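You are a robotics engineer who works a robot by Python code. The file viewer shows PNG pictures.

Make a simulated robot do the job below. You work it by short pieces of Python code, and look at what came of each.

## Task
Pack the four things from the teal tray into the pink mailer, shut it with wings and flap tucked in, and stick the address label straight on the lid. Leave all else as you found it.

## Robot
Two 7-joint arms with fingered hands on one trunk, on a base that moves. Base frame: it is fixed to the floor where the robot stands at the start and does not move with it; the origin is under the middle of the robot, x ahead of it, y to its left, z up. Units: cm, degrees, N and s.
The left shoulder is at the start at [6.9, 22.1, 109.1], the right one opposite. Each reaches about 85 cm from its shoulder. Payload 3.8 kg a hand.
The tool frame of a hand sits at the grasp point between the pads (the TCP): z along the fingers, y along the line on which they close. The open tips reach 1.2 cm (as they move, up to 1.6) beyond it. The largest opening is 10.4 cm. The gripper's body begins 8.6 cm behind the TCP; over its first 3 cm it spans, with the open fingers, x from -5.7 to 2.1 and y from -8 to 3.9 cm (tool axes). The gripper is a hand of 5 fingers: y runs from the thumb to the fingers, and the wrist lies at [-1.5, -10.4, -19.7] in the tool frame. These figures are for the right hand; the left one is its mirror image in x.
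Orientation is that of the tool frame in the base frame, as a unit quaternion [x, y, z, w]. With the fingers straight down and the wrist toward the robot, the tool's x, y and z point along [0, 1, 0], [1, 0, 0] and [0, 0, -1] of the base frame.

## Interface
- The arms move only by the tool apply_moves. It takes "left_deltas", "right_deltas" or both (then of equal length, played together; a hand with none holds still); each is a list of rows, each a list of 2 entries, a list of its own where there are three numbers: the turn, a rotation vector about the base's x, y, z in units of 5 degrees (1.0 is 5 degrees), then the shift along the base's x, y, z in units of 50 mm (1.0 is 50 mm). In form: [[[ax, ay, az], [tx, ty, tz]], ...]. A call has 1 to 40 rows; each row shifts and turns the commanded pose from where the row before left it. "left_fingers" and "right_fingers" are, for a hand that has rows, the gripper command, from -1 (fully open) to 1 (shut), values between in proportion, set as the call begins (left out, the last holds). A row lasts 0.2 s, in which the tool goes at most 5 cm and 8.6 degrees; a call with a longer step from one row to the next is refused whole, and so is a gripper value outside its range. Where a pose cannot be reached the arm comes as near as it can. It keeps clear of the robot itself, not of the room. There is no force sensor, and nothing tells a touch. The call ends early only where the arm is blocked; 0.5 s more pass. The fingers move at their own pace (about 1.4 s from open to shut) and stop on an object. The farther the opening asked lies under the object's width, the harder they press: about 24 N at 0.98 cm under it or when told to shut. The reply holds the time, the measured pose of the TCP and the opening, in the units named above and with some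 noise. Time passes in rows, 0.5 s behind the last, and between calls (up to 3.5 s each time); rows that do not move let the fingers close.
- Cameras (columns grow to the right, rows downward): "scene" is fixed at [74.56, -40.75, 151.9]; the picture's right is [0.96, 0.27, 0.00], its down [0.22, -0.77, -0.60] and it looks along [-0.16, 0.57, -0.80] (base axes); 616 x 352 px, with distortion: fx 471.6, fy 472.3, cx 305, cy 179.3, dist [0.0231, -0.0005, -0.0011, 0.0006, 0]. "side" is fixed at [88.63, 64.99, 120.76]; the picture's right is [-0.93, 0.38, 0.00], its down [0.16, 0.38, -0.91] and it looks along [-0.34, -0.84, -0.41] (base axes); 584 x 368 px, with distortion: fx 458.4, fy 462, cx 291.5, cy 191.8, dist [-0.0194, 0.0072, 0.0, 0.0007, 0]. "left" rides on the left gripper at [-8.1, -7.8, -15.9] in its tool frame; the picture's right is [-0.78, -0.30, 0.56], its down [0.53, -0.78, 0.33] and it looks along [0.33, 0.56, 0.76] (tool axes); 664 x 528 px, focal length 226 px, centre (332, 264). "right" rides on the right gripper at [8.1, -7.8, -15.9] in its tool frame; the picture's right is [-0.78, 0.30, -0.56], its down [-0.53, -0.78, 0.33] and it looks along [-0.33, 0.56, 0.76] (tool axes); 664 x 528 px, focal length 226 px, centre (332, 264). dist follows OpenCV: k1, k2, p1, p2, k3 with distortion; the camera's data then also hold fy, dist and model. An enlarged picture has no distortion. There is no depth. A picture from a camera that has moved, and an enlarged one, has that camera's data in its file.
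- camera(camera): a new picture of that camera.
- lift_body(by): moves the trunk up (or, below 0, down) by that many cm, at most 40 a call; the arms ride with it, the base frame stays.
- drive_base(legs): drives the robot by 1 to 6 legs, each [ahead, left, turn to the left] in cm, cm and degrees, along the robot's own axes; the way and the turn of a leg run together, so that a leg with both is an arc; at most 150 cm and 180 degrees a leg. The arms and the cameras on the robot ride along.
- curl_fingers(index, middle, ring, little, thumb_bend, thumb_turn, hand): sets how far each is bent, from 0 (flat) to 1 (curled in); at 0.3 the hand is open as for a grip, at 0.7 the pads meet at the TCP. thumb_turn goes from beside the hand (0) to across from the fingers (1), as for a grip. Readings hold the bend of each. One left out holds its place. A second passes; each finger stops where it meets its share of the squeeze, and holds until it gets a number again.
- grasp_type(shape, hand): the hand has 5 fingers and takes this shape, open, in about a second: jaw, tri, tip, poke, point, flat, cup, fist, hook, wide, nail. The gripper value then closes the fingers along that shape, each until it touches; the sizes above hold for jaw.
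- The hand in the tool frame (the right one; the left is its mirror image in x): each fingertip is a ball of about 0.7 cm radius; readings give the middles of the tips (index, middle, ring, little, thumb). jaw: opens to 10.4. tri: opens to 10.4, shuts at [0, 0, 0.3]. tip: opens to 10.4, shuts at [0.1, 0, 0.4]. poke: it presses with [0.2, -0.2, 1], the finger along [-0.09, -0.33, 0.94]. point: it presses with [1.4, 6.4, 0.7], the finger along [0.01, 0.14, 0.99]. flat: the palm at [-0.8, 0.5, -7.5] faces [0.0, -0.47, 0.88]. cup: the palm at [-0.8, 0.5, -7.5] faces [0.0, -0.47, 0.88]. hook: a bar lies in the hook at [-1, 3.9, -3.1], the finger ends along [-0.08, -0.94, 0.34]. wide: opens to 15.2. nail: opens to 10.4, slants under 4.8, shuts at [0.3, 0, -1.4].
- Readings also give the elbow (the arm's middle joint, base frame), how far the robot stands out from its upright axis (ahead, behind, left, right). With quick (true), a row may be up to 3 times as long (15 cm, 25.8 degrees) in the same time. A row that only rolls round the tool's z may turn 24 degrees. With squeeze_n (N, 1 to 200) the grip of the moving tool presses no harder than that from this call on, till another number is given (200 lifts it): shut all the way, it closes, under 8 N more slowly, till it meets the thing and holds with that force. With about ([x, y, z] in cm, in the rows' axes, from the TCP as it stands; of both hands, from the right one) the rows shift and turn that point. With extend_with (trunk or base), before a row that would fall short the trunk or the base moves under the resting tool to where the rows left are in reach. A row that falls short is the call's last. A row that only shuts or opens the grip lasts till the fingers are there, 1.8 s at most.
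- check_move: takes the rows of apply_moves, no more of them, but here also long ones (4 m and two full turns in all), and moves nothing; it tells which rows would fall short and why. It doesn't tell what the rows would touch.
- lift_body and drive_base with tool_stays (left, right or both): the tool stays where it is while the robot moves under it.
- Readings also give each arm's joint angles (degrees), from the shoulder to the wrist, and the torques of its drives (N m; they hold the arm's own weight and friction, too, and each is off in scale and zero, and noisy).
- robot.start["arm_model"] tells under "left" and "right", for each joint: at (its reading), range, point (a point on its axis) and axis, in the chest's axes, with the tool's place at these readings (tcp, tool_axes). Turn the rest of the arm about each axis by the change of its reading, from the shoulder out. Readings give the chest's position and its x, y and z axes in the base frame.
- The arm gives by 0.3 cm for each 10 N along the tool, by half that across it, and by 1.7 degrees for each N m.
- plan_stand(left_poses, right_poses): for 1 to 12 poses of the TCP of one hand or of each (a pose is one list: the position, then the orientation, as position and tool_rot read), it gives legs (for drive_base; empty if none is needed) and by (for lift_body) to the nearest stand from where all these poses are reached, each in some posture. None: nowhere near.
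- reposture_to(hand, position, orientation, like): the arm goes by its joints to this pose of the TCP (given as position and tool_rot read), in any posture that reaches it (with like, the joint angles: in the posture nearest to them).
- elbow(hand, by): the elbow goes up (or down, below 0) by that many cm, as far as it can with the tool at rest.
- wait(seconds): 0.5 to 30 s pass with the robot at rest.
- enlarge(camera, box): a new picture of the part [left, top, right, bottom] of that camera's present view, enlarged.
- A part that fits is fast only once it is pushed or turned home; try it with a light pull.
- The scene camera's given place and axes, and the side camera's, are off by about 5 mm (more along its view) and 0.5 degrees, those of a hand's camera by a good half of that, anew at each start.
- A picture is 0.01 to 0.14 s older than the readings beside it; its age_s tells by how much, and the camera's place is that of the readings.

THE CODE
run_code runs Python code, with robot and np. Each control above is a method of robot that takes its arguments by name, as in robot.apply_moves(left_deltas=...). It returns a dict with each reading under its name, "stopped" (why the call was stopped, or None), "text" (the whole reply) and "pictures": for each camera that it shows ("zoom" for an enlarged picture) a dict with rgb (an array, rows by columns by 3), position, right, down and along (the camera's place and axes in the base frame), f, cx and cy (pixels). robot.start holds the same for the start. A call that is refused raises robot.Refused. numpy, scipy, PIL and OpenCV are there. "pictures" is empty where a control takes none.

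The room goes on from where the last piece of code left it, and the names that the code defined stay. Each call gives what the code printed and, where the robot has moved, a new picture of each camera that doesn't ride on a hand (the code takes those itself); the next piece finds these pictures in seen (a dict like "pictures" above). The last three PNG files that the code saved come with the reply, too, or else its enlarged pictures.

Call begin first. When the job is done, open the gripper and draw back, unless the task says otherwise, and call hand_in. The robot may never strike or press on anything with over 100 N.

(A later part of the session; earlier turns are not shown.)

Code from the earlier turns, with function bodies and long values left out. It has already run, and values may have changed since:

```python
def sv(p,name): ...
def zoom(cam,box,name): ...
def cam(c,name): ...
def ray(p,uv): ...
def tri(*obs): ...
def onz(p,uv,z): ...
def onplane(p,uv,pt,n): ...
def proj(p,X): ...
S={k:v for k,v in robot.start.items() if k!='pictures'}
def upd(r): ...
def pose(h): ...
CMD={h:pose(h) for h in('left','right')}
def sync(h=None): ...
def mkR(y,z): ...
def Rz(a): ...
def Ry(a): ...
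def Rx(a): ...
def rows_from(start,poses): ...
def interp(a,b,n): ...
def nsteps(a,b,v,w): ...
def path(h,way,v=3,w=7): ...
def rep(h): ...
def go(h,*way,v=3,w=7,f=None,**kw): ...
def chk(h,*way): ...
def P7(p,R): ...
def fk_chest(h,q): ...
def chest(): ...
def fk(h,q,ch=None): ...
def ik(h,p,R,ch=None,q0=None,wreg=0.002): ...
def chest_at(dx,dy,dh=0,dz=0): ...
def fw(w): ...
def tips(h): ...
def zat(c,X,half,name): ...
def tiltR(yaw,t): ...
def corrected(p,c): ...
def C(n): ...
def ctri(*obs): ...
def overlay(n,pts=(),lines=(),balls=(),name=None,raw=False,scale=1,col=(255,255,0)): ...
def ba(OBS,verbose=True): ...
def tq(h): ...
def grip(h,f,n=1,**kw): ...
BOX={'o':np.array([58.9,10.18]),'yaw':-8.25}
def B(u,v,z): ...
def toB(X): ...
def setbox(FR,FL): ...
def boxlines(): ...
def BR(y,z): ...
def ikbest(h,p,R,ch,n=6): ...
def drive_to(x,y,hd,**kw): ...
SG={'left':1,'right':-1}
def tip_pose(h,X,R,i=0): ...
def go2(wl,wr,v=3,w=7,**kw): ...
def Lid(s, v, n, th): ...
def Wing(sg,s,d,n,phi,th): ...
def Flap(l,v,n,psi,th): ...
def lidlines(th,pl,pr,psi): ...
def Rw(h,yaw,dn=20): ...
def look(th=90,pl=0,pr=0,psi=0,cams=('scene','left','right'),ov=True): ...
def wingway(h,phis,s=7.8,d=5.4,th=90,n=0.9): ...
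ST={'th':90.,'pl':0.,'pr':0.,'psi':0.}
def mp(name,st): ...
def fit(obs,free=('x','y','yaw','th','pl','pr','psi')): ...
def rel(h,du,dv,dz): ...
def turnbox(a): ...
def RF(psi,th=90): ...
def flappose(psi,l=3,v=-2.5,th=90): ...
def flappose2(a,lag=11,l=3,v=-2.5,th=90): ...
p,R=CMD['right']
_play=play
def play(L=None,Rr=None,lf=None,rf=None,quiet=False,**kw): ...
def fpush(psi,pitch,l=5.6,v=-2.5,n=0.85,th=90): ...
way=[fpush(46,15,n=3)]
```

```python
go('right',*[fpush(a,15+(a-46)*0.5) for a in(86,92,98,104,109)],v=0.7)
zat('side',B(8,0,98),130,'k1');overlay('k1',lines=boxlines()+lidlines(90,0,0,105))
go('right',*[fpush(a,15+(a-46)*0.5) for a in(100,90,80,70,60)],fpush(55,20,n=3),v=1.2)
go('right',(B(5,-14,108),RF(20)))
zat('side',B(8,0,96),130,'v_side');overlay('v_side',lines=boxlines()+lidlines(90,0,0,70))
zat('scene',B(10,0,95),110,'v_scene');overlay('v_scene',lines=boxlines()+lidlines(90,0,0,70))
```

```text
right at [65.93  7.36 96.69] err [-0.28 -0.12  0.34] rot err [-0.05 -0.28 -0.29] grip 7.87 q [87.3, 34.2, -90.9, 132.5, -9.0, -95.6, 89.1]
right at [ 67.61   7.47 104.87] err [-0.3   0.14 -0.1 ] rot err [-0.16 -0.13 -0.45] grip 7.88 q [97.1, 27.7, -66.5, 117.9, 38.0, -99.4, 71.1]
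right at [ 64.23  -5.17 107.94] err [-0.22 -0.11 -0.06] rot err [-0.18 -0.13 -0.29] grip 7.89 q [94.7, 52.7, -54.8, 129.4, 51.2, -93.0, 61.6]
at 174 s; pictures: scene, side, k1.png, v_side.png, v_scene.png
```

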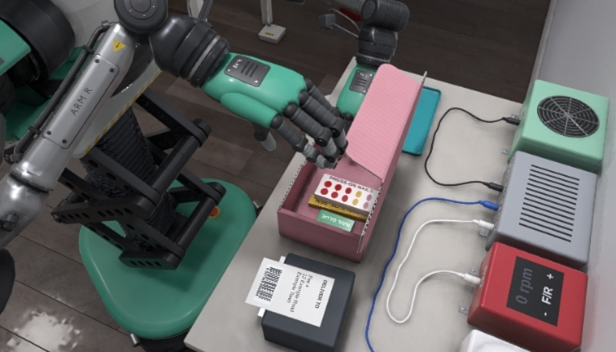

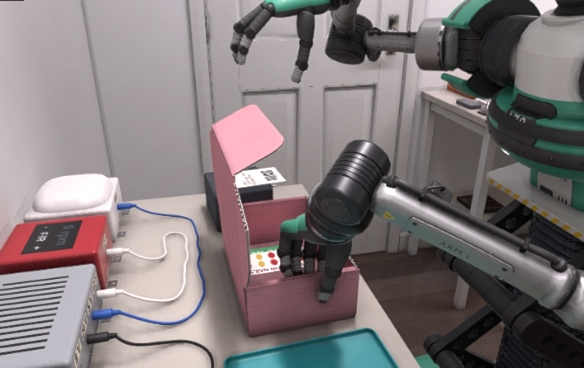

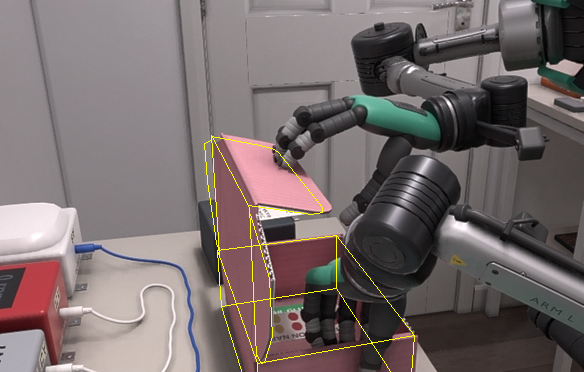

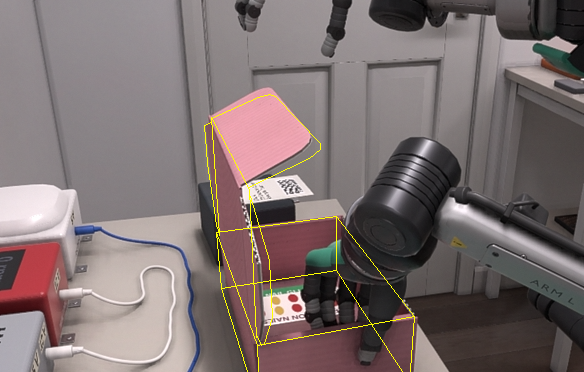

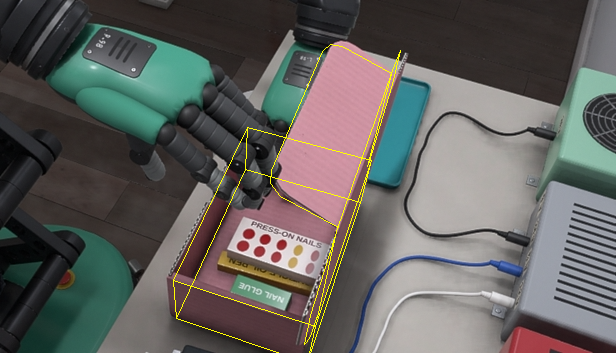

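```python
ST.update(th=90.,psi=62.)
go('left',rel('left',0,0,0.3),quiet=True)
grip('left',fw(3.5),n=3)
go('left',rel('left',-0.5,0.3,6),v=1.5)
def Rw(h,yaw,dn=20):
    sg=SG[h];return Rz(BOX['yaw'])*Rz(sg*yaw)*mkR([1,0,0],[0,-sg*np.cos(np.radians(dn)),-np.sin(np.radians(dn))])
wl=[(B(3,20,96),CMD['left'][1]),(B(8,27,98),Rw('left',0,22))]
wr=[(B(4,-24,104),RF(10)),(B(8,-27,98),Rw('right',0,22))]
chk('left',*wl);chk('right',*wr)
go2(wl,wr)
for h in SG: upd(robot.grasp_type(shape='tri',hand=h))
look(psi=62)
```

```text
grip 3.35 [[-0.65, 2.42, 0.36], [1.16, 2.41, 0.38], [2.84, 2.56, -0.09], [4.23, 2.66, -1.23], [0.01, -2.57, 0.29]]
left at [66.05 20.31 89.73] err [ 0.05 -0.25  0.13] rot err [ 0.05  0.08 -0.03] grip 3.35 q [62.6, 41.7, -37.9, 102.5, 90.6, -89.0, -47.4]
every row is in reach
left fingertips at the last pose, as now bent (base frame): [[73.2, 34.6, 98.5], [73.2, 35.2, 96.9], [73.4, 36.2, 95.5], [73.7, 37.8, 94.7], [68.2, 35.3, 98.0]]
every row is in reach
right fingertips at the last pose, as now bent (base frame): [[71.0, -18.1, 98.4], [70.9, -18.7, 96.9], [70.9, -19.8, 95.4], [70.8, -21.7, 94.7], [61.5, -17.6, 98.0]]
left at [70.94 35.39 98.29] err [ 0.1  -0.16  0.29] rot err [-0.07  0.09  0.1 ] grip 3.34 q [4.0, 73.9, 10.2, 105.9, 130.4, -42.1, 17.5]
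right at [ 66.37 -18.27  98.05] err [ 0.01 -0.01  0.05] rot err [-0.1  -0.04  0.04] grip 7.89 q [56.6, 80.2, -48.1, 96.5, 148.7, -42.2, 3.1]
at 184 s; pictures: scene, side, v_scene.png, v_left.png, v_right.png
```

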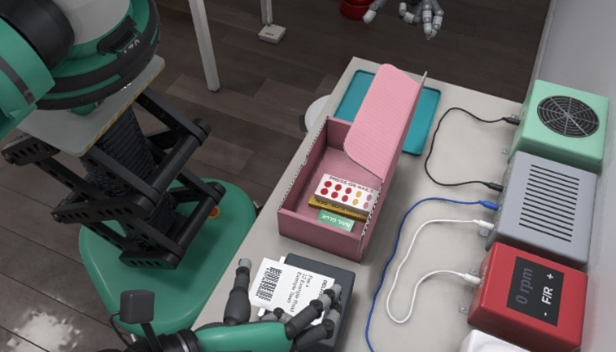

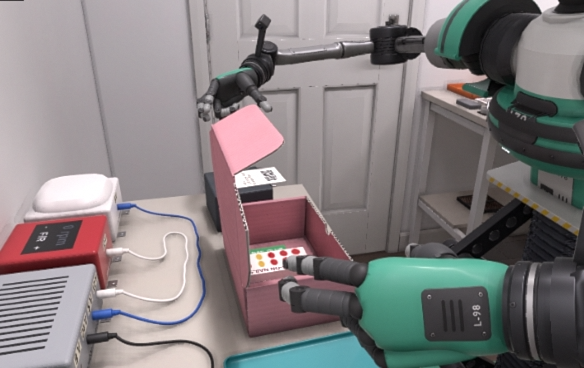

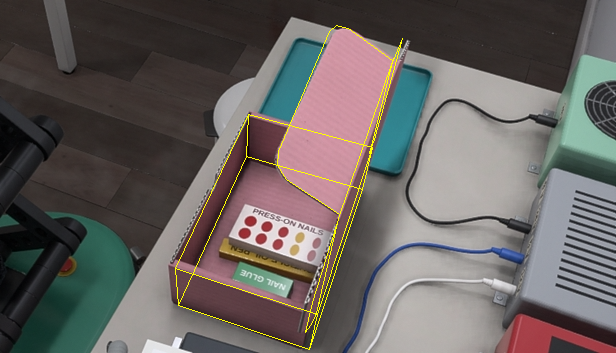

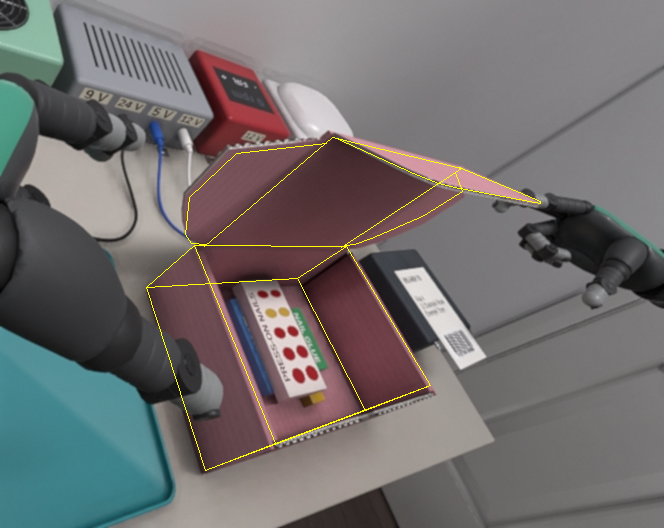

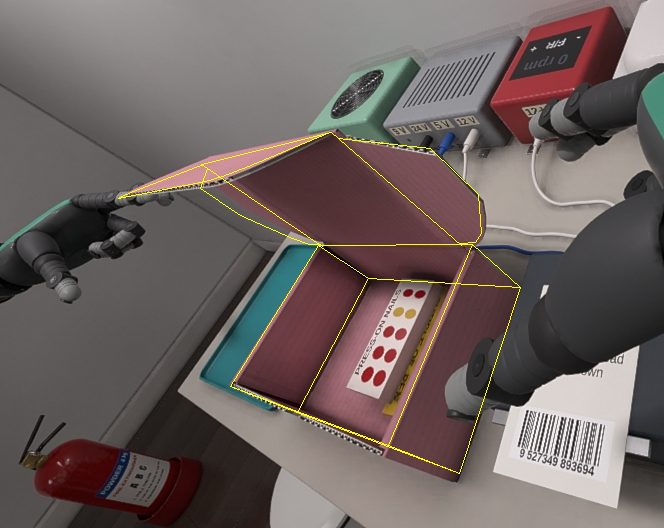

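```python
fit({'v_scene':{'FR':(171,263),'FL':(249,113),'FRb':(173,303),'BRb':(305,346),'LR':(338,213),'WRu':(305,300)},
'v_left':{'HR':(349,248),'FR':(435,394),'LL':(332,134),'WLu':(225,149),'WLl':(182,198),'FL':(277,447)},
'v_right':{'LR':(335,132),'HL':(321,245),'HR':(473,246),'WRu':(438,150),'WRl':(481,201),'FL':(231,386),'FR':(384,455),'FRb':(459,482)}},free=('x','y','yaw','th','pl','pr'))
def wpinch(h,a,lag=0,s=9.3,d=3.6,dn=22,th=90): return (Wing(SG[h],s,d,0,a-lag,th),Rw(h,a,dn))
def wpush(h,phi,a,dn,th,s=10.1,d=3.6,n=0.85):
    R=Rw(h,a,dn);return (Wing(SG[h],s,d,n,phi,th)-R.apply([-SG[h]*0.85,0.6,0.42]),R)
def plan(h): return [wpinch(h,0,d=9),wpinch(h,0),wpinch(h,25,8),wpinch(h,50,10),wpinch(h,75,10),wpush(h,85,45,35,90),wpush(h,97,10,50,90),wpush(h,97,10,50,60),wpush(h,97,10,50,35)]
P={h:path(h,plan(h),15,25) for h in SG}
print(robot.check_move(left_deltas=rows_from(CMD['left'],plan('left')),right_deltas=rows_from(CMD['right'],plan('right')))['text'])
for h in SG:
    q=S[h+'_joint angles']
    for p,R in plan(h):
        q,e=ik(h,p,R,None,q);print(h,q.round(0),round(e,2),toB(fk(h,q)[2][[3,5]]).round(1).tolist())
```

```text
{'o': array([60.36,  9.45]), 'yaw': -5.9297545568033225} {'th': 91.9, 'pl': 0.5, 'pr': 0.8, 'psi': 62.0} rms 0.26
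every row is in reach
left fingertips at the last pose, as now bent (base frame): [[70.8, 20.1, 89.0], [71.2, 21.4, 88.0], [64.2, 26.0, 91.4], [63.9, 27.2, 91.1], [59.3, 20.0, 88.6]]
right fingertips at the last pose, as now bent (base frame): [[68.7, -3.4, 89.1], [68.3, -4.7, 87.9], [60.6, -7.4, 91.1], [60.0, -8.5, 90.7], [57.1, -0.9, 88.6]]
left [ 38.  54. -18.  96. 106. -46.  29.] 0.0 [[-27.0, 45.7, 94.7], [4.4, 38.3, 101.4]]
left [ 42.  51. -24. 100.  97. -41.  38.] 0.0 [[-25.5, 44.5, 94.0], [4.4, 32.9, 101.4]]
left [ 23.  33.  -6. 122.  39. -50.  78.] 0.0 [[-30.1, 38.1, 85.6], [-3.6, 26.6, 101.4]]
left [ 18.  14. -14. 131.  -9. -65.  98.] 0.0 [[-32.0, 28.9, 81.3], [-8.6, 17.3, 101.4]]
left [ 22.   1. -29. 125. -48. -82. 116.] 0.0 [[-30.4, 21.8, 81.0], [-9.3, 6.8, 101.4]]
left [ 25.  14. -16. 134.  -3. -83.  88.] 0.0 [[-28.5, 28.6, 82.2], [-9.1, 16.4, 105.8]]
left [ 38.  20.  -6. 121.  38. -89.  52.] 0.0 [[-22.9, 32.2, 86.0], [-2.3, 23.5, 110.1]]
left [ 26.  21.  -4. 131.  36. -87.  53.] 0.0 [[-28.1, 32.9, 83.6], [-6.8, 23.5, 106.9]]
left [ 16.  21.  -3. 134.  34. -81.  51.] 0.0 [[-32.9, 33.2, 82.4], [-9.0, 23.5, 102.8]]
right [ 66.  65. -57.  91. 134. -35.  14.] 0.0 [[-27.3, -47.1, 102.0], [4.4, -38.3, 101.4]]
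right [ 71.  61. -63.  96. 125. -28.  23.] 0.0 [[-25.7, -46.2, 102.0], [4.4, -32.9, 101.4]]
right [ 31.  46. -20. 118.  42. -41.  88.] 0.0 [[-30.6, -42.1, 90.5], [-3.6, -26.6, 101.4]]
right [ 25.  27. -22. 129.  -4. -65. 111.] 0.0 [[-31.1, -34.2, 84.2], [-8.6, -17.3, 101.4]]
right [ 30.  12. -36. 124. -39. -88. 124.] 0.0 [[-28.3, -26.0, 82.6], [-9.3, -6.8, 101.4]]
right [ 32.  25. -22. 132.   5. -81.  98.] 0.0 [[-28.2, -33.3, 84.9], [-9.1, -16.4, 105.8]]
right [ 43.  30. -15. 118.  46. -81.  57.] 0.0 [[-24.2, -35.8, 88.9], [-2.3, -23.5, 110.1]]
right [ 31.  33. -12. 128.  44. -79.  59.] 0.0 [[-29.0, -37.1, 86.8], [-6.8, -23.5, 106.9]]
right [ 21.  34. -10. 131.  41. -73.  58.] 0.0 [[-33.3, -37.5, 85.5], [-9.0, -23.5, 102.8]]
at 184 s; pictures: scene, side, v_scene.png, v_left.png, v_right.png
```

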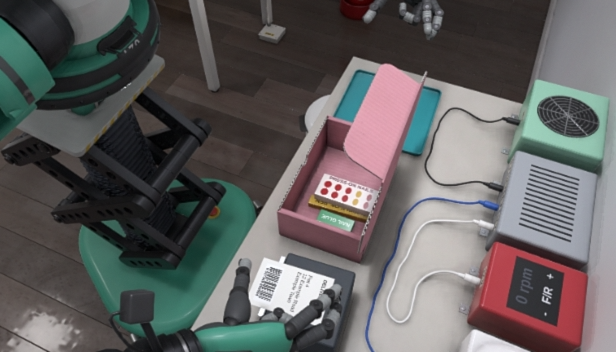

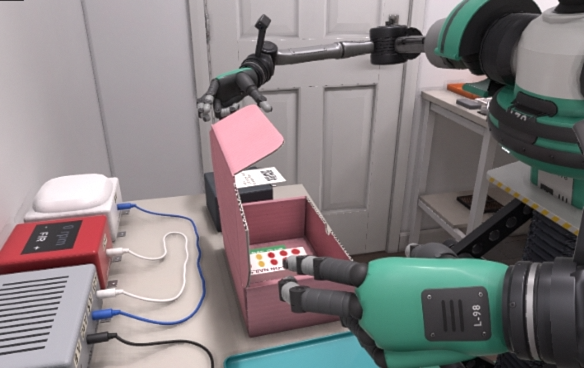

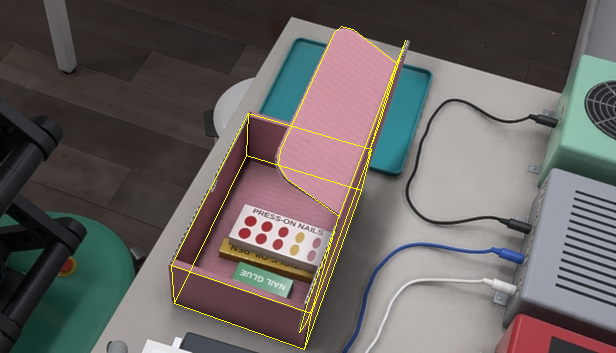

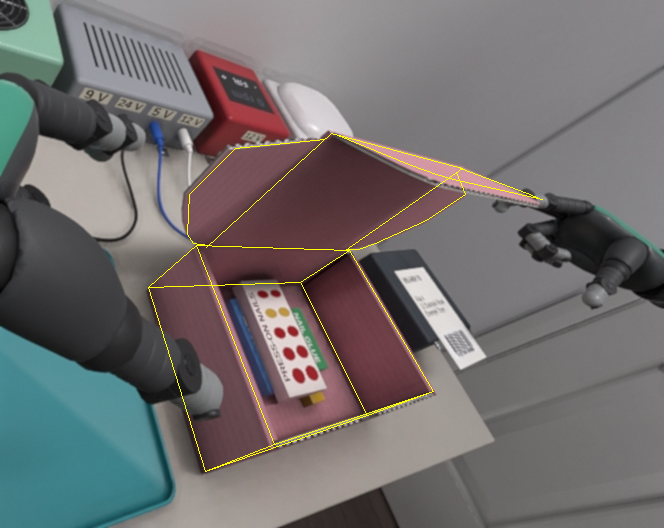

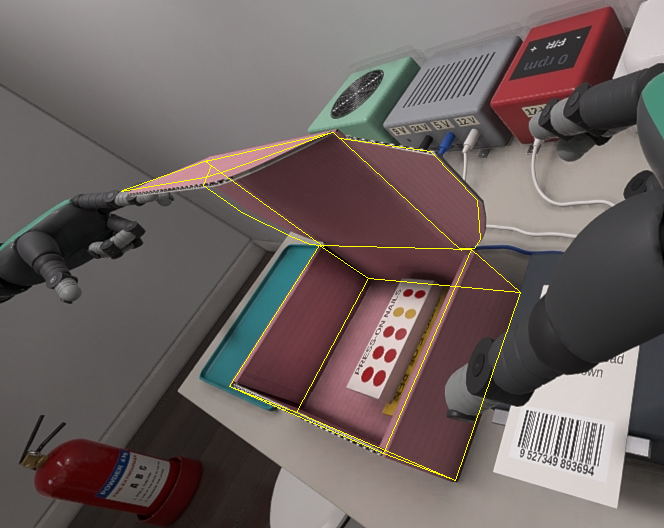

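```python
def both(fn,*args,**kw): return go2([fn('left',*a) for a in args],[fn('right',*a) for a in args],**kw)
go2([wpinch('left',0,d=10,th=92)],[wpinch('right',0,d=10,th=92)],lf=fw(3.5),rf=fw(3.5))
go2([wpinch('left',0,th=92)],[wpinch('right',0,th=92)],v=1.5)
play(L=[CMD['left']]*4,Rr=[CMD['right']]*4,lf=1,rf=1,squeeze_n=20)
for h in SG: print(S[h+'_fingertips'],toB(tips(h))[[0,1,4]].tolist())
look(th=92,psi=62)
```

```text
left at [77.66 28.22 95.51] err [0.09 0.   0.12] rot err [0.17 0.05 0.22] grip 3.18 q [42.3, 59.6, -25.0, 94.5, 113.6, -42.4, 25.1]
right at [ 73.27 -12.61  95.47] err [-0.07 -0.15  0.08] rot err [-0.04  0.24 -0.07] grip 3.57 q [64.0, 63.8, -53.4, 89.1, 132.4, -37.5, 13.5]
left at [76.96 21.78 95.4 ] err [ 0.05 -0.07  0.01] rot err [0.07 0.17 0.24] grip 3.18 q [48.2, 56.7, -33.6, 99.7, 102.7, -36.1, 37.3]
right at [73.87 -6.43 95.42] err [-0.13 -0.33  0.03] rot err [-0.04  0.24 -0.07] grip 3.62 q [70.2, 61.2, -61.8, 95.2, 124.4, -28.9, 24.1]
left at [76.92 21.64 95.48] err [ 0.01 -0.21  0.09] rot err [ 0.1  -0.01  0.27] grip 0.02 q [48.2, 56.6, -33.6, 99.7, 102.7, -36.0, 37.3]
right at [73.83 -6.34 95.5 ] err [-0.17 -0.24  0.11] rot err [-0.06  0.01 -0.03] grip 0.0 q [70.2, 61.1, -61.9, 95.2, 124.3, -28.9, 24.1]
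[[-0.75, 0.54, 0.46], [1.22, 0.45, 0.4], [2.49, -0.65, -6.43], [3.69, -0.63, -6.9], [0.09, -0.73, 0.23]] [[15.754361252182544, 13.132592325459004, 96.00182997416279], [15.660766470913671, 13.92900327882365, 94.19917370901405], [14.48195975886149, 13.65586251918492, 95.31003322355434]]
[[0.95, 0.3, 0.36], [-0.67, 0.3, 0.3], [-2.45, -0.68, -6.09], [-3.6, -0.71, -6.73], [0.19, -0.88, 0.25]] [[15.328678920348136, -13.620779555510415, 96.24523830961341], [15.328160999441549, -14.28475772404002, 94.76634253117803], [14.148400512627026, -14.007526211943452, 95.58231304685359]]
at 191 s; pictures: scene, side, v_scene.png, v_left.png, v_right.png
```

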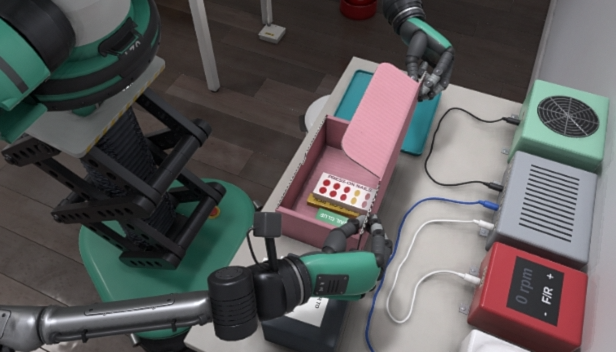

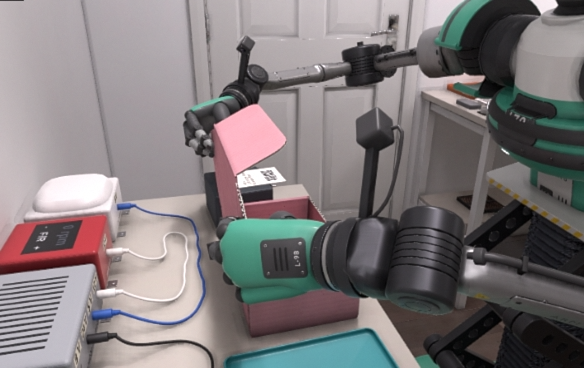

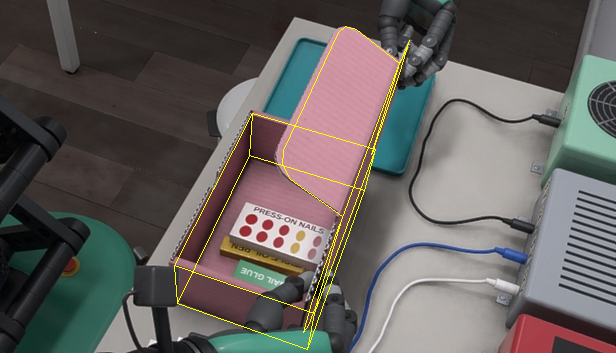

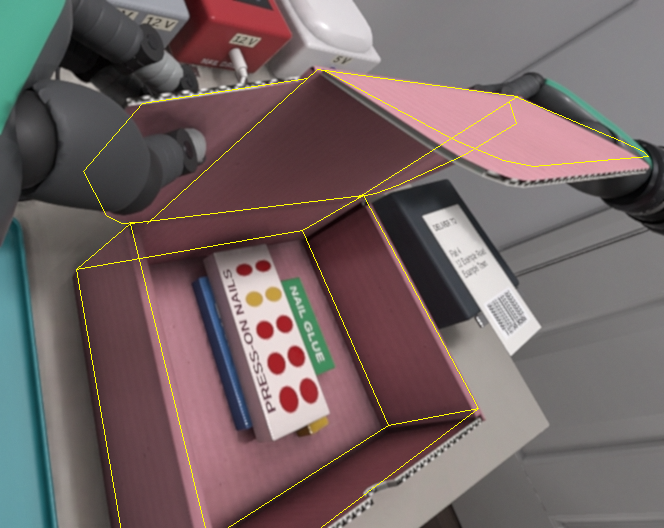

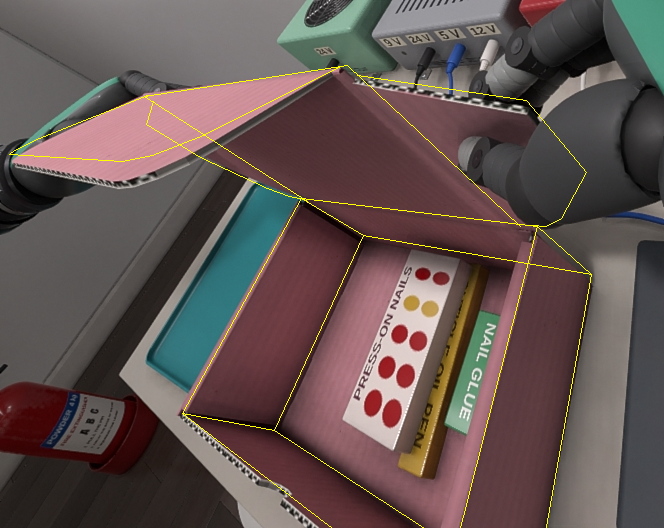

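```python
A=list(range(4,41,4))
go2([wpinch('left',a,min(9,a*0.3),th=92) for a in A],[wpinch('right',a,min(9,a*0.3),th=92) for a in A],v=1,w=4.1)
look(th=92,pl=31,pr=31,psi=66)
```

```text
left at [75.19 21.69 95.77] err [0.18 0.16 0.31] rot err [-0.18 -0.15  0.21] grip 0.02 q [32.2, 50.8, -27.2, 129.2, 9.9, -55.2, 124.4]
right at [72.16 -5.71 95.57] err [-0.05 -0.32  0.11] rot err [ 0.05  0.09 -0.09] grip 0.0 q [60.2, 63.7, -58.5, 126.5, 9.8, -49.1, 144.0]
at 194 s; pictures: scene, side, v_scene.png, v_left.png, v_right.png
```

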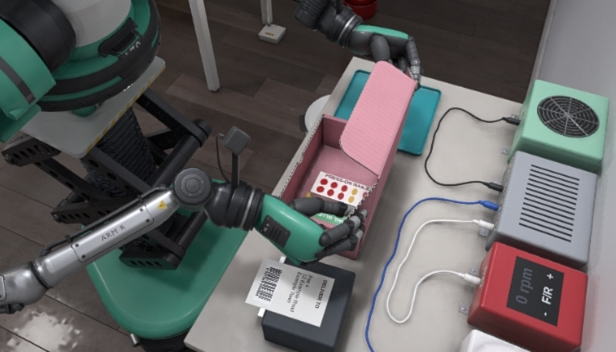

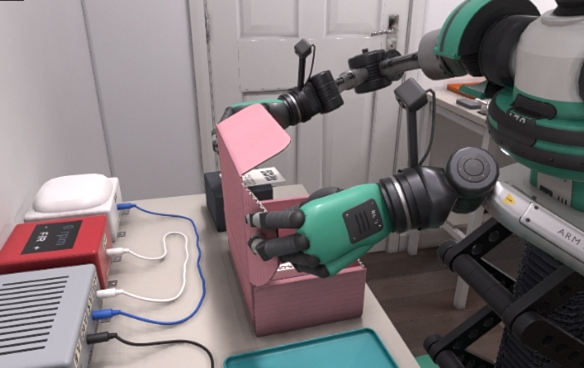

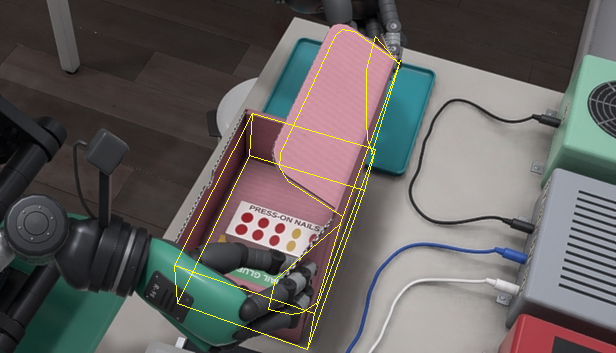

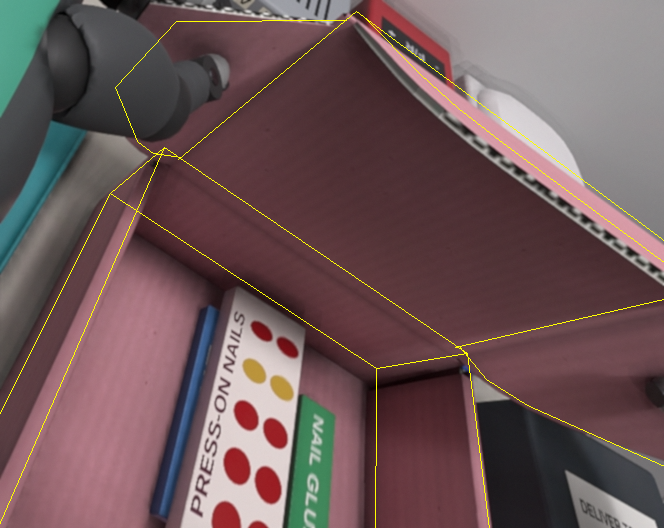

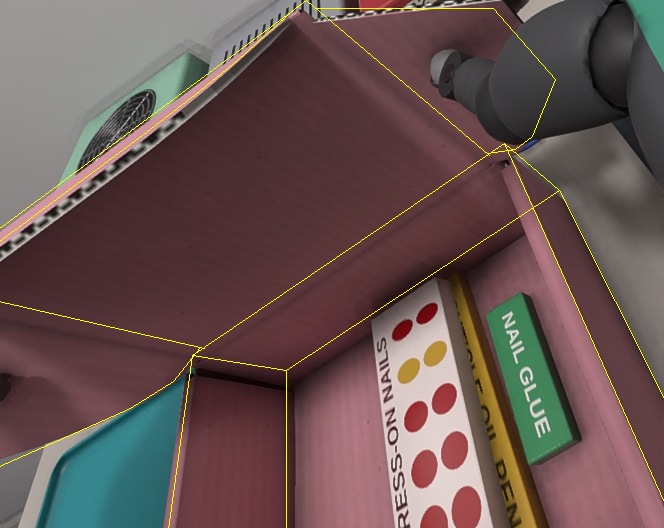

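```python
print(S['left_elbow'],S['right_elbow'])
upd(robot.elbow(hand='right',by=-11));rep('right')
upd(robot.elbow(hand='left',by=-4));rep('left')
A=list(range(44,73,4))
go2([wpinch('left',a,min(14,9+(a-40)*0.3),th=92) for a in A],[wpinch('right',a,min(14,9+(a-40)*0.3),th=92) for a in A],v=1,w=4.1)
look(th=92,pl=58,pr=58,psi=66)
```

```text
[37.25, 56.39, 91.47] [27.93, -34.21, 99.81]
right at [72.15 -5.58 95.69] err [-0.06 -0.19  0.23] rot err [-0.09  0.03 -0.06] grip 0.0 q [31.1, 43.4, -24.3, 126.6, 13.1, -54.1, 114.2]
left at [75.18 21.68 95.75] err [0.17 0.15 0.29] rot err [-0.08 -0.09  0.1 ] grip 0.02 q [25.8, 40.3, -18.6, 129.1, 10.6, -57.0, 112.1]
left at [73.88 20.42 95.72] err [ 0.18 -0.07  0.22] rot err [-0.02 -0.09 -0.  ] grip 0.02 q [31.5, 16.8, -35.2, 126.5, -35.1, -90.1, 125.1]
right at [71.05 -4.22 95.7 ] err [-0.09 -0.12  0.2 ] rot err [ 0.04 -0.11 -0.  ] grip 0.0 q [34.3, 19.3, -37.6, 125.5, -30.9, -88.9, 127.1]
at 198 s; pictures: scene, side, v_scene.png, v_left.png, v_right.png
```

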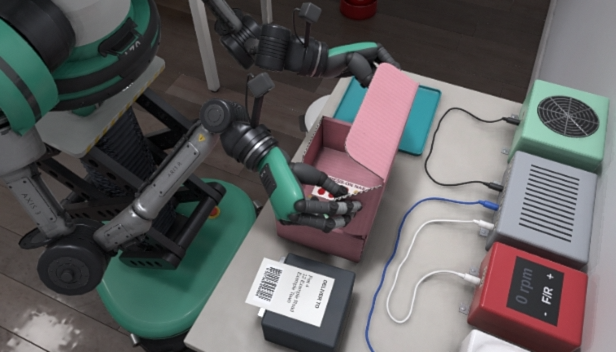

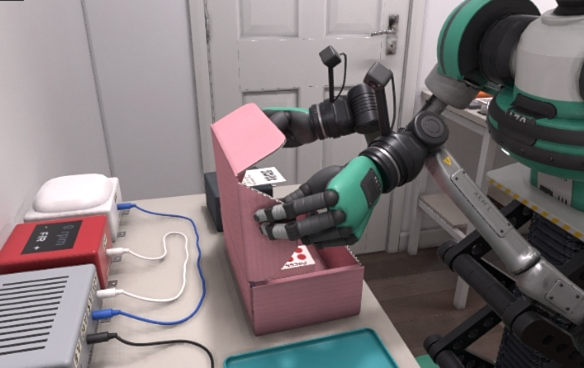

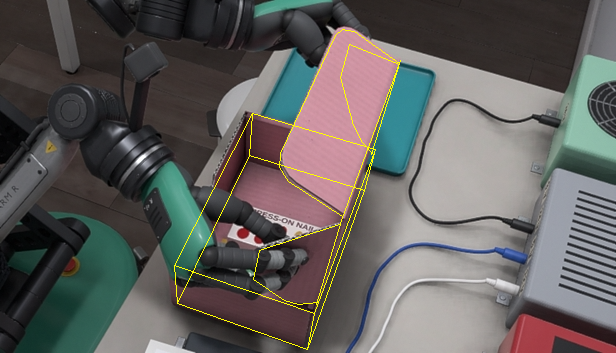

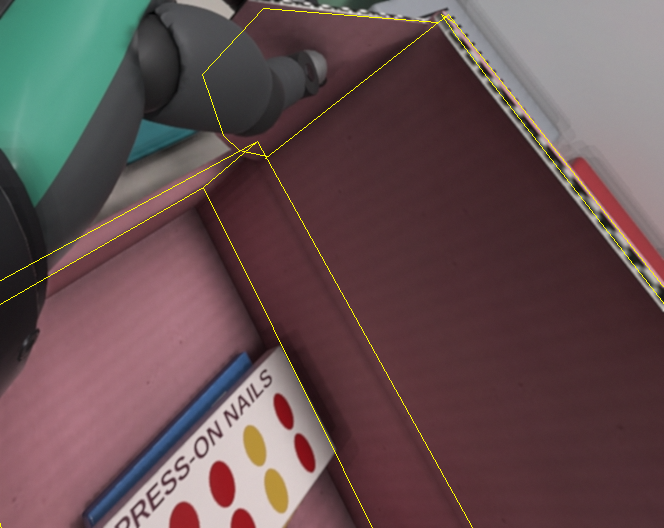

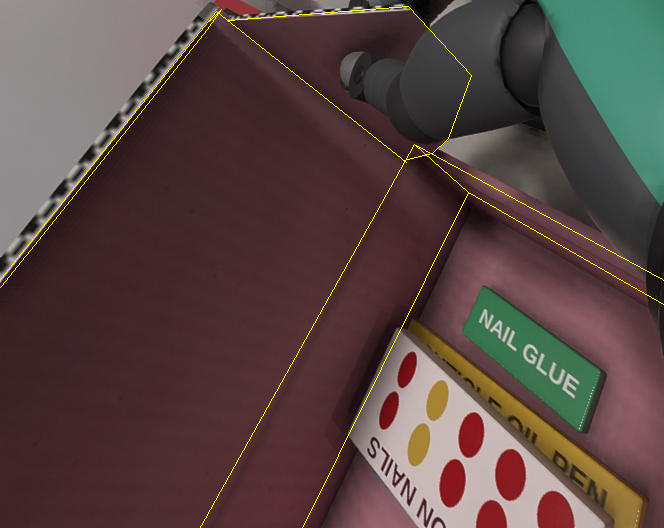

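```python
seq=[(72-(f-58)*4/22,f) for f in(62,66,70,75,80)]
go2([wpinch('left',a,a-f,th=92) for a,f in seq],[wpinch('right',a,a-f,th=92) for a,f in seq],v=0.4,w=4.1)
zat('scene',B(10,0,93),110,'k1');overlay('k1',lines=boxlines()+lidlines(92,80,80,66))
for h in SG: print(S[h+'_fingertips'],S[h+'_bend'],toB(tips(h))[[0,1,4]].round(2).tolist())
for h in SG: upd(robot.curl_fingers(thumb_bend=0.4,hand=h))
for h in SG: print(S[h+'_fingertips'],S[h+'_bend'],toB(tips(h))[[0,1,4]].round(2).tolist())
look(th=92,pl=80,pr=80,psi=66)
```

```text
left at [73.21 19.46 95.67] err [0.14 0.2  0.15] rot err [ 0.34 -0.18  0.28] grip 0.02 q [30.6, 17.8, -35.2, 128.2, -32.8, -87.9, 123.7]
right at [70.66 -3.11 95.63] err [-0.13 -0.34  0.11] rot err [ 0.33  0.02 -0.32] grip 0.0 q [34.0, 20.7, -38.1, 127.2, -28.2, -87.4, 126.6]
[[-0.77, 0.55, 0.39], [0.89, 0.37, 0.29], [2.4, -0.49, -6.52], [3.77, -0.65, -7.04], [-0.11, -0.71, 0.27]] [0.7, 0.71, 1.0, 1.0, 0.7, 1.0] [[12.55, 11.55, 96.24], [11.83, 11.66, 94.74], [11.75, 10.52, 95.67]]
[[0.95, 0.3, 0.36], [-1.01, 0.16, 0.2], [-2.46, -0.34, -6.56], [-3.67, -0.59, -6.99], [0.04, -1.01, 0.32]] [0.71, 0.72, 1.0, 1.0, 0.68, 1.0] [[12.29, -11.45, 96.38], [11.42, -11.64, 94.62], [11.46, -10.37, 95.55]]
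[[-0.77, 0.79, 0.48], [0.92, 0.62, 0.36], [2.4, -0.49, -6.52], [3.5, -0.43, -7.03], [0.39, -4.51, 0.3]] [0.66, 0.7, 1.0, 1.0, 0.42, 1.0] [[12.64, 11.65, 96.27], [11.89, 11.78, 94.74], [10.1, 6.97, 95.24]]
[[0.95, 0.42, 0.44], [-0.85, 0.29, 0.23], [-2.46, -0.34, -6.56], [-3.56, -0.48, -6.94], [-0.33, -4.62, 0.31]] [0.7, 0.71, 1.0, 1.0, 0.44, 1.0] [[12.46, -11.34, 96.35], [11.6, -11.53, 94.76], [10.01, -6.88, 95.25]]
at 202 s; pictures: scene, side, v_scene.png, v_left.png, v_right.png
```

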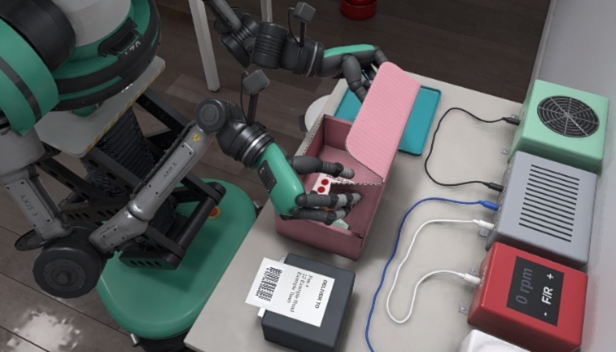

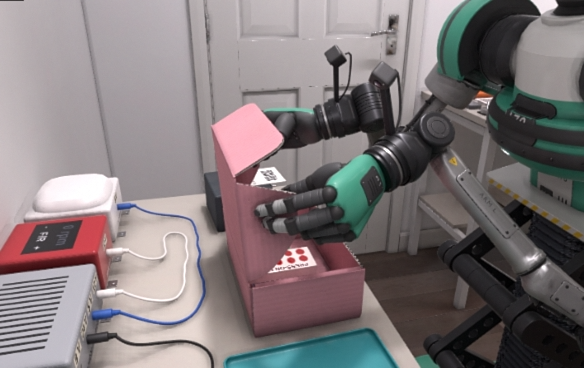

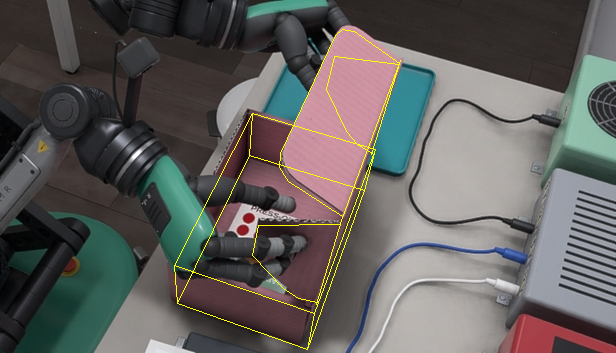

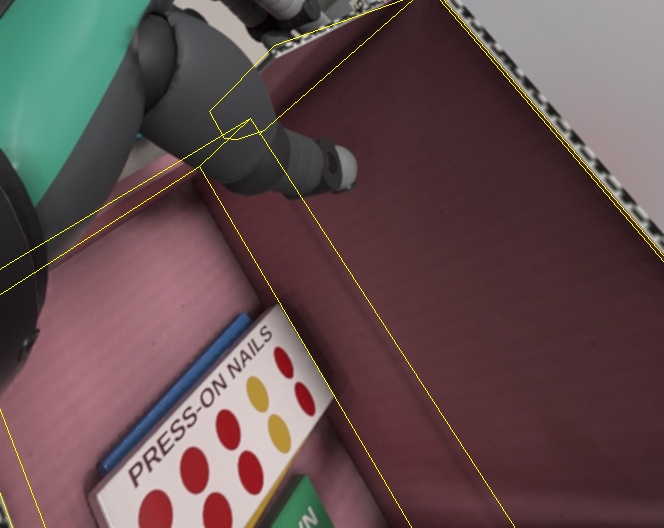

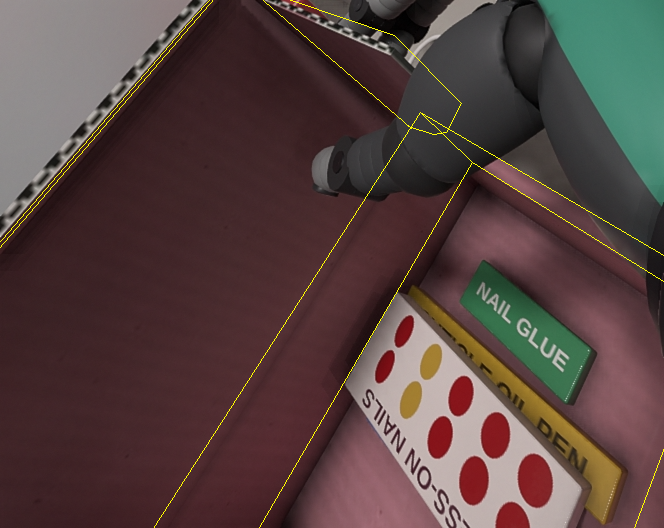

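```python
def midpose(h,dv,a,dn=22):
    X=CMD[h][0]+CMD[h][1].apply(S[h+'_fingertips'][1])+B(0,-SG[h]*dv,0)-B(0,0,0)
    return tip_pose(h,X,Rw(h,a,dn),1)
go2([midpose('left',0.8,62)],[midpose('right',0.8,62)],v=0.3,w=2)
zat('scene',B(10,0,93),110,'k1');overlay('k1',lines=boxlines()+lidlines(92,96,96,66))
zat('side',B(10,0,93),110,'k2');overlay('k2',lines=boxlines()+lidlines(92,96,96,66))
go2([midpose('left',-3,45)],[midpose('right',-3,45)],v=0.5,w=3)
zat('scene',B(10,0,93),110,'k3');overlay('k3',lines=boxlines()+lidlines(92,60,60,66))
```

```text
left at [73.06 18.57 95.7 ] err [0.12 0.07 0.18] rot err [ 0.11 -0.14  0.24] grip 4.11 q [29.4, 20.0, -33.5, 129.8, -27.2, -83.2, 121.8]
right at [70.69 -2.2  95.69] err [-0.15 -0.23  0.17] rot err [ 0.32  0.23 -0.14] grip 3.74 q [33.0, 23.2, -36.2, 128.8, -22.0, -82.2, 124.2]
left at [73.2  21.64 95.64] err [0.09 0.04 0.12] rot err [ 0.13 -0.04  0.29] grip 4.16 q [22.4, 36.0, -19.3, 133.8, 1.0, -63.7, 114.8]
right at [70.29 -5.15 95.64] err [-0.14 -0.21  0.12] rot err [ 0.27  0.41 -0.18] grip 3.55 q [27.6, 39.7, -23.8, 131.5, 4.8, -61.6, 117.4]
at 205 s; pictures: scene, side, k1.png, k2.png, k3.png
```

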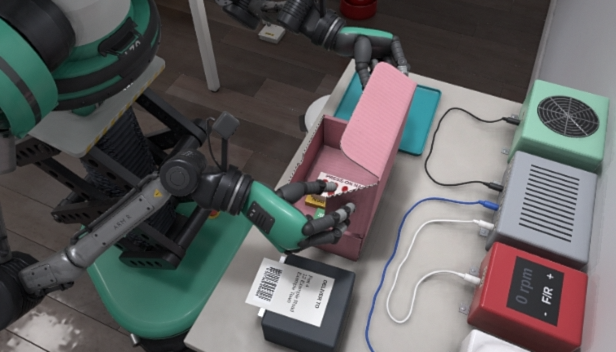

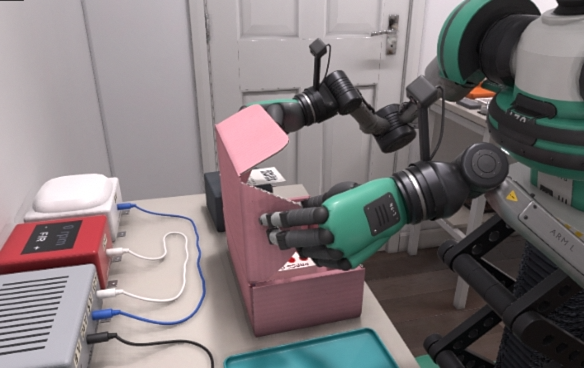

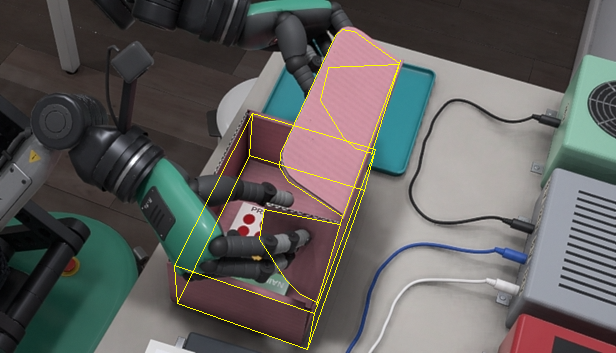

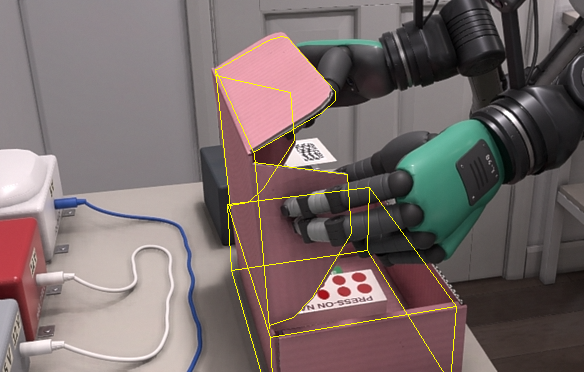

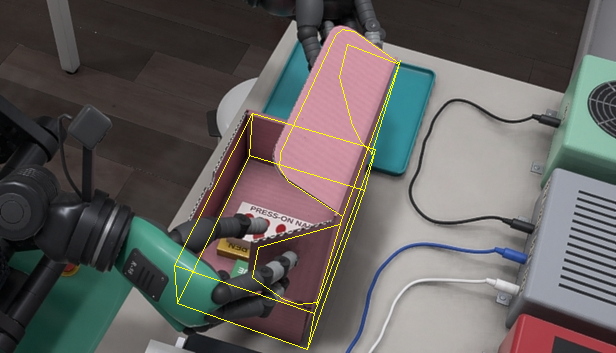

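```python
def back(h,d):
    p,R=CMD[h];return (p-R.apply([0,0,d]),R)
go2([back('left',6)],[back('right',6)],v=1.5)
go2([(B(3,19,98),Rw('left',10,55))],[(B(3,-19,98),Rw('right',10,55))])
for h in SG:
    upd(robot.curl_fingers(index=0.3,middle=1,ring=1,little=1,thumb_bend=0.25,thumb_turn=0.95,hand=h))
upd(robot.wait(seconds=1))
for h in SG: print(S[h+'_fingertips'],S[h+'_bend'],toB(tips(h))[[0,4]].round(2).tolist())
look(th=92,pl=63,pr=63,psi=66)
```

```text
left at [69.63 25.9  97.84] err [ 0.03 -0.02  0.07] rot err [ 0.06 -0.11  0.17] grip 4.16 q [12.4, 44.3, -6.9, 143.4, 9.2, -63.9, 115.9]
right at [65.83 -8.7  97.9 ] err [-0.28 -0.26  0.13] rot err [ 0.27  0.41 -0.18] grip 3.63 q [17.7, 50.1, -11.5, 140.5, 13.0, -60.5, 119.4]
left at [65.24 27.92 98.04] err [-0.07 -0.12  0.04] rot err [-0.36  0.15 -0.04] grip 4.16 q [28.6, 74.3, -3.3, 134.4, 70.9, -64.1, 71.8]
right at [61.33 -9.9  98.06] err [-0.05 -0.14  0.06] rot err [ 0.01  0.18 -0.04] grip 3.63 q [39.3, 72.7, -14.0, 131.1, 72.5, -63.9, 68.0]
[[-0.62, 5.69, 0.35], [1.03, -1.73, -4.67], [2.56, -0.9, -6.27], [3.66, -0.87, -6.74], [-0.86, -6.47, -0.05]] [0.31, 0.94, 1.0, 1.0, 0.27, 0.93] [[8.79, 19.23, 98.14], [-3.2, 17.16, 98.63]]
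[[0.63, 5.5, 0.42], [-0.93, -2.11, -3.43], [-2.54, -0.92, -6.26], [-3.5, -0.92, -6.75], [0.79, -6.36, 0.04]] [0.32, 0.88, 1.0, 1.0, 0.3, 0.96] [[8.54, -19.37, 98.08], [-3.15, -17.37, 98.51]]
at 212 s; pictures: scene, side, v_scene.png, v_left.png, v_right.png
```

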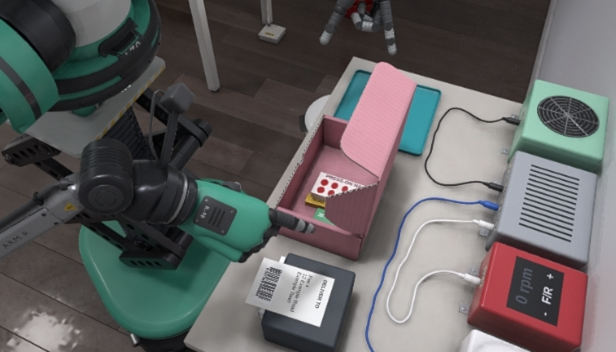

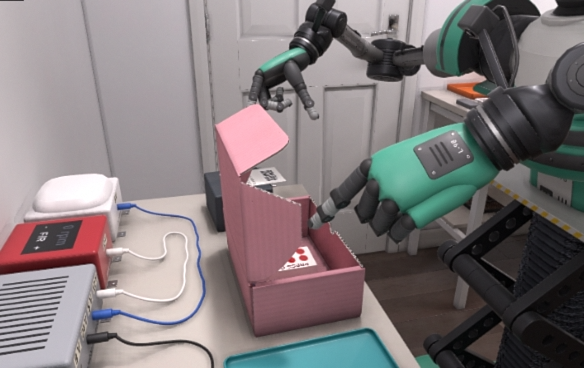

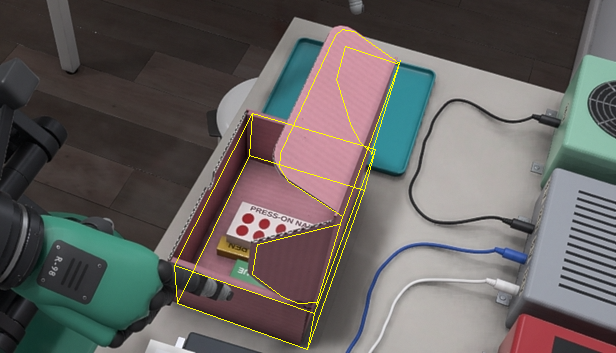

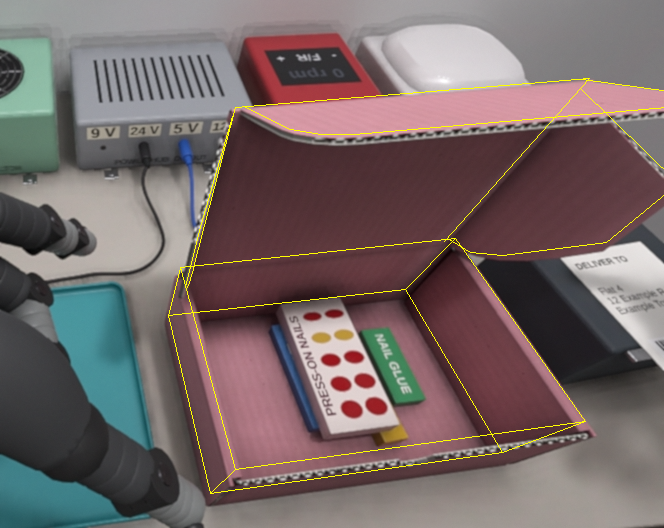

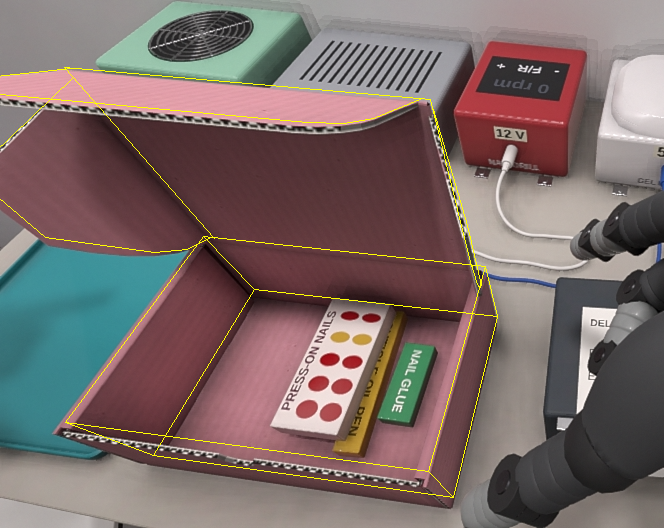

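```python
ST.update(pl=63,pr=63,psi=66)
fit({'v_scene':{'FL':(246,110),'BRb':(302,345),'LR':(339,212),'WRu':(253,240),'WRl':(250,271)},
'v_left':{'HR':(455,244),'FR':(596,434),'LL':(233,109),'FL':(232,487),'FLb':(210,506),'WRl':(612,245),'LR':(584,80)},
'v_right':{'LR':(427,101),'HL':(203,240),'FL':(55,432),'FR':(424,488),'FRb':(451,508),'WLl':(42,238),'LL':(70,70)}},free=('x','y','yaw','th','pl','pr'))
for h in SG: print(S[h+'_fingertips'])
```

```text
{'o': array([59.7 ,  9.69]), 'yaw': -6.0522993973353225} {'th': 94.6, 'pl': 67.7, 'pr': 62.9, 'psi': 66.0} rms 0.21
[[-0.62, 5.69, 0.35], [1.03, -1.73, -4.67], [2.56, -0.9, -6.27], [3.66, -0.87, -6.74], [-0.86, -6.47, -0.05]]
[[0.63, 5.5, 0.42], [-0.93, -2.11, -3.43], [-2.54, -0.92, -6.26], [-3.5, -0.92, -6.75], [0.79, -6.36, 0.04]]
at 212 s; pictures: v_scene.png, v_left.png, v_right.png
```

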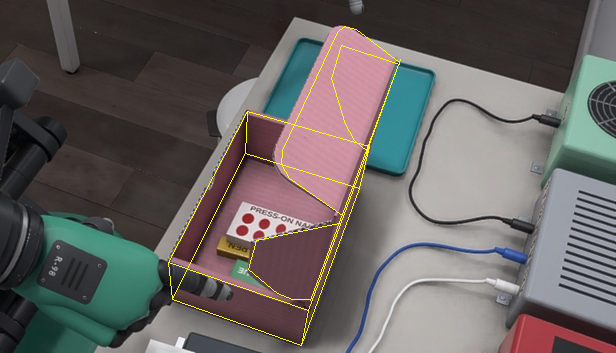

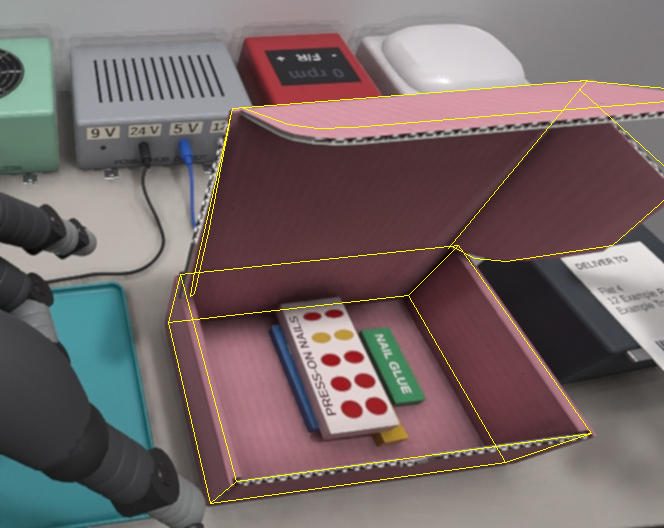

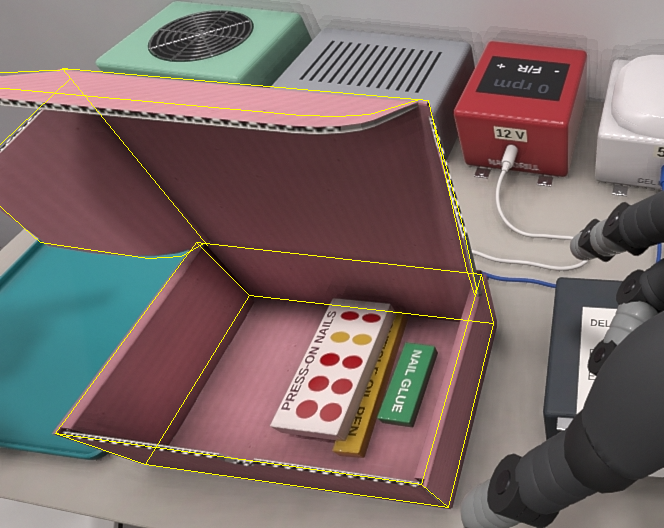

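```python
def wpush(h,phi,th,s=10.7,d=4.2,n=0.85,a=12,dn=55): return tip_pose(h,Wing(SG[h],s,d,n,phi,th),Rw(h,a,dn))
go2([wpush('left',65,93.5,n=3)],[wpush('right',65,93.5,n=3)],v=2)
print(S['left_fingertips'][:2],S['right_fingertips'][:2])
F=[64,70,76,82,88,93,97]
go2([wpush('left',f,93) for f in F],[wpush('right',f,93) for f in F],v=0.5)
for h in SG: print(toB(tips(h))[0],toB(Wing(SG[h],10.7,4.2,.85,97,93)))
look(th=93,pl=97,pr=97,psi=71)
```

```text
left at [68.55 23.08 96.87] err [ 0.11 -0.22  0.  ] rot err [ 0.15  0.09 -0.03] grip 10.65 q [47.9, 58.5, -23.6, 129.1, 57.1, -73.9, 75.5]
right at [65.39 -5.68 96.91] err [-0.16 -0.12 -0.01] rot err [0.04 0.22 0.03] grip 10.76 q [52.0, 56.6, -27.6, 126.3, 58.7, -73.0, 72.8]
[[-0.62, 5.69, 0.35], [1.02, -0.83, -5.71]] [[0.59, 5.87, 0.29], [-0.95, -1.56, -4.74]]
left at [66.27 19.47 97.1 ] err [0.09 0.12 0.16] rot err [-0.05 -0.03  0.18] grip 10.87 q [51.8, 52.7, -28.9, 132.9, 50.9, -79.9, 81.9]
right at [63.84 -1.18 97.05] err [-0.02 -0.17  0.14] rot err [ 0.13  0.15 -0.07] grip 10.91 q [54.5, 51.4, -32.0, 131.0, 52.3, -78.3, 79.9]
[11.4  10.99 97.35] [11.14 10.78 97.01]
[ 11.24 -11.04  97.16] [ 11.14 -10.78  97.01]
at 216 s; pictures: scene, side, v_scene.png, v_left.png, v_right.png
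```

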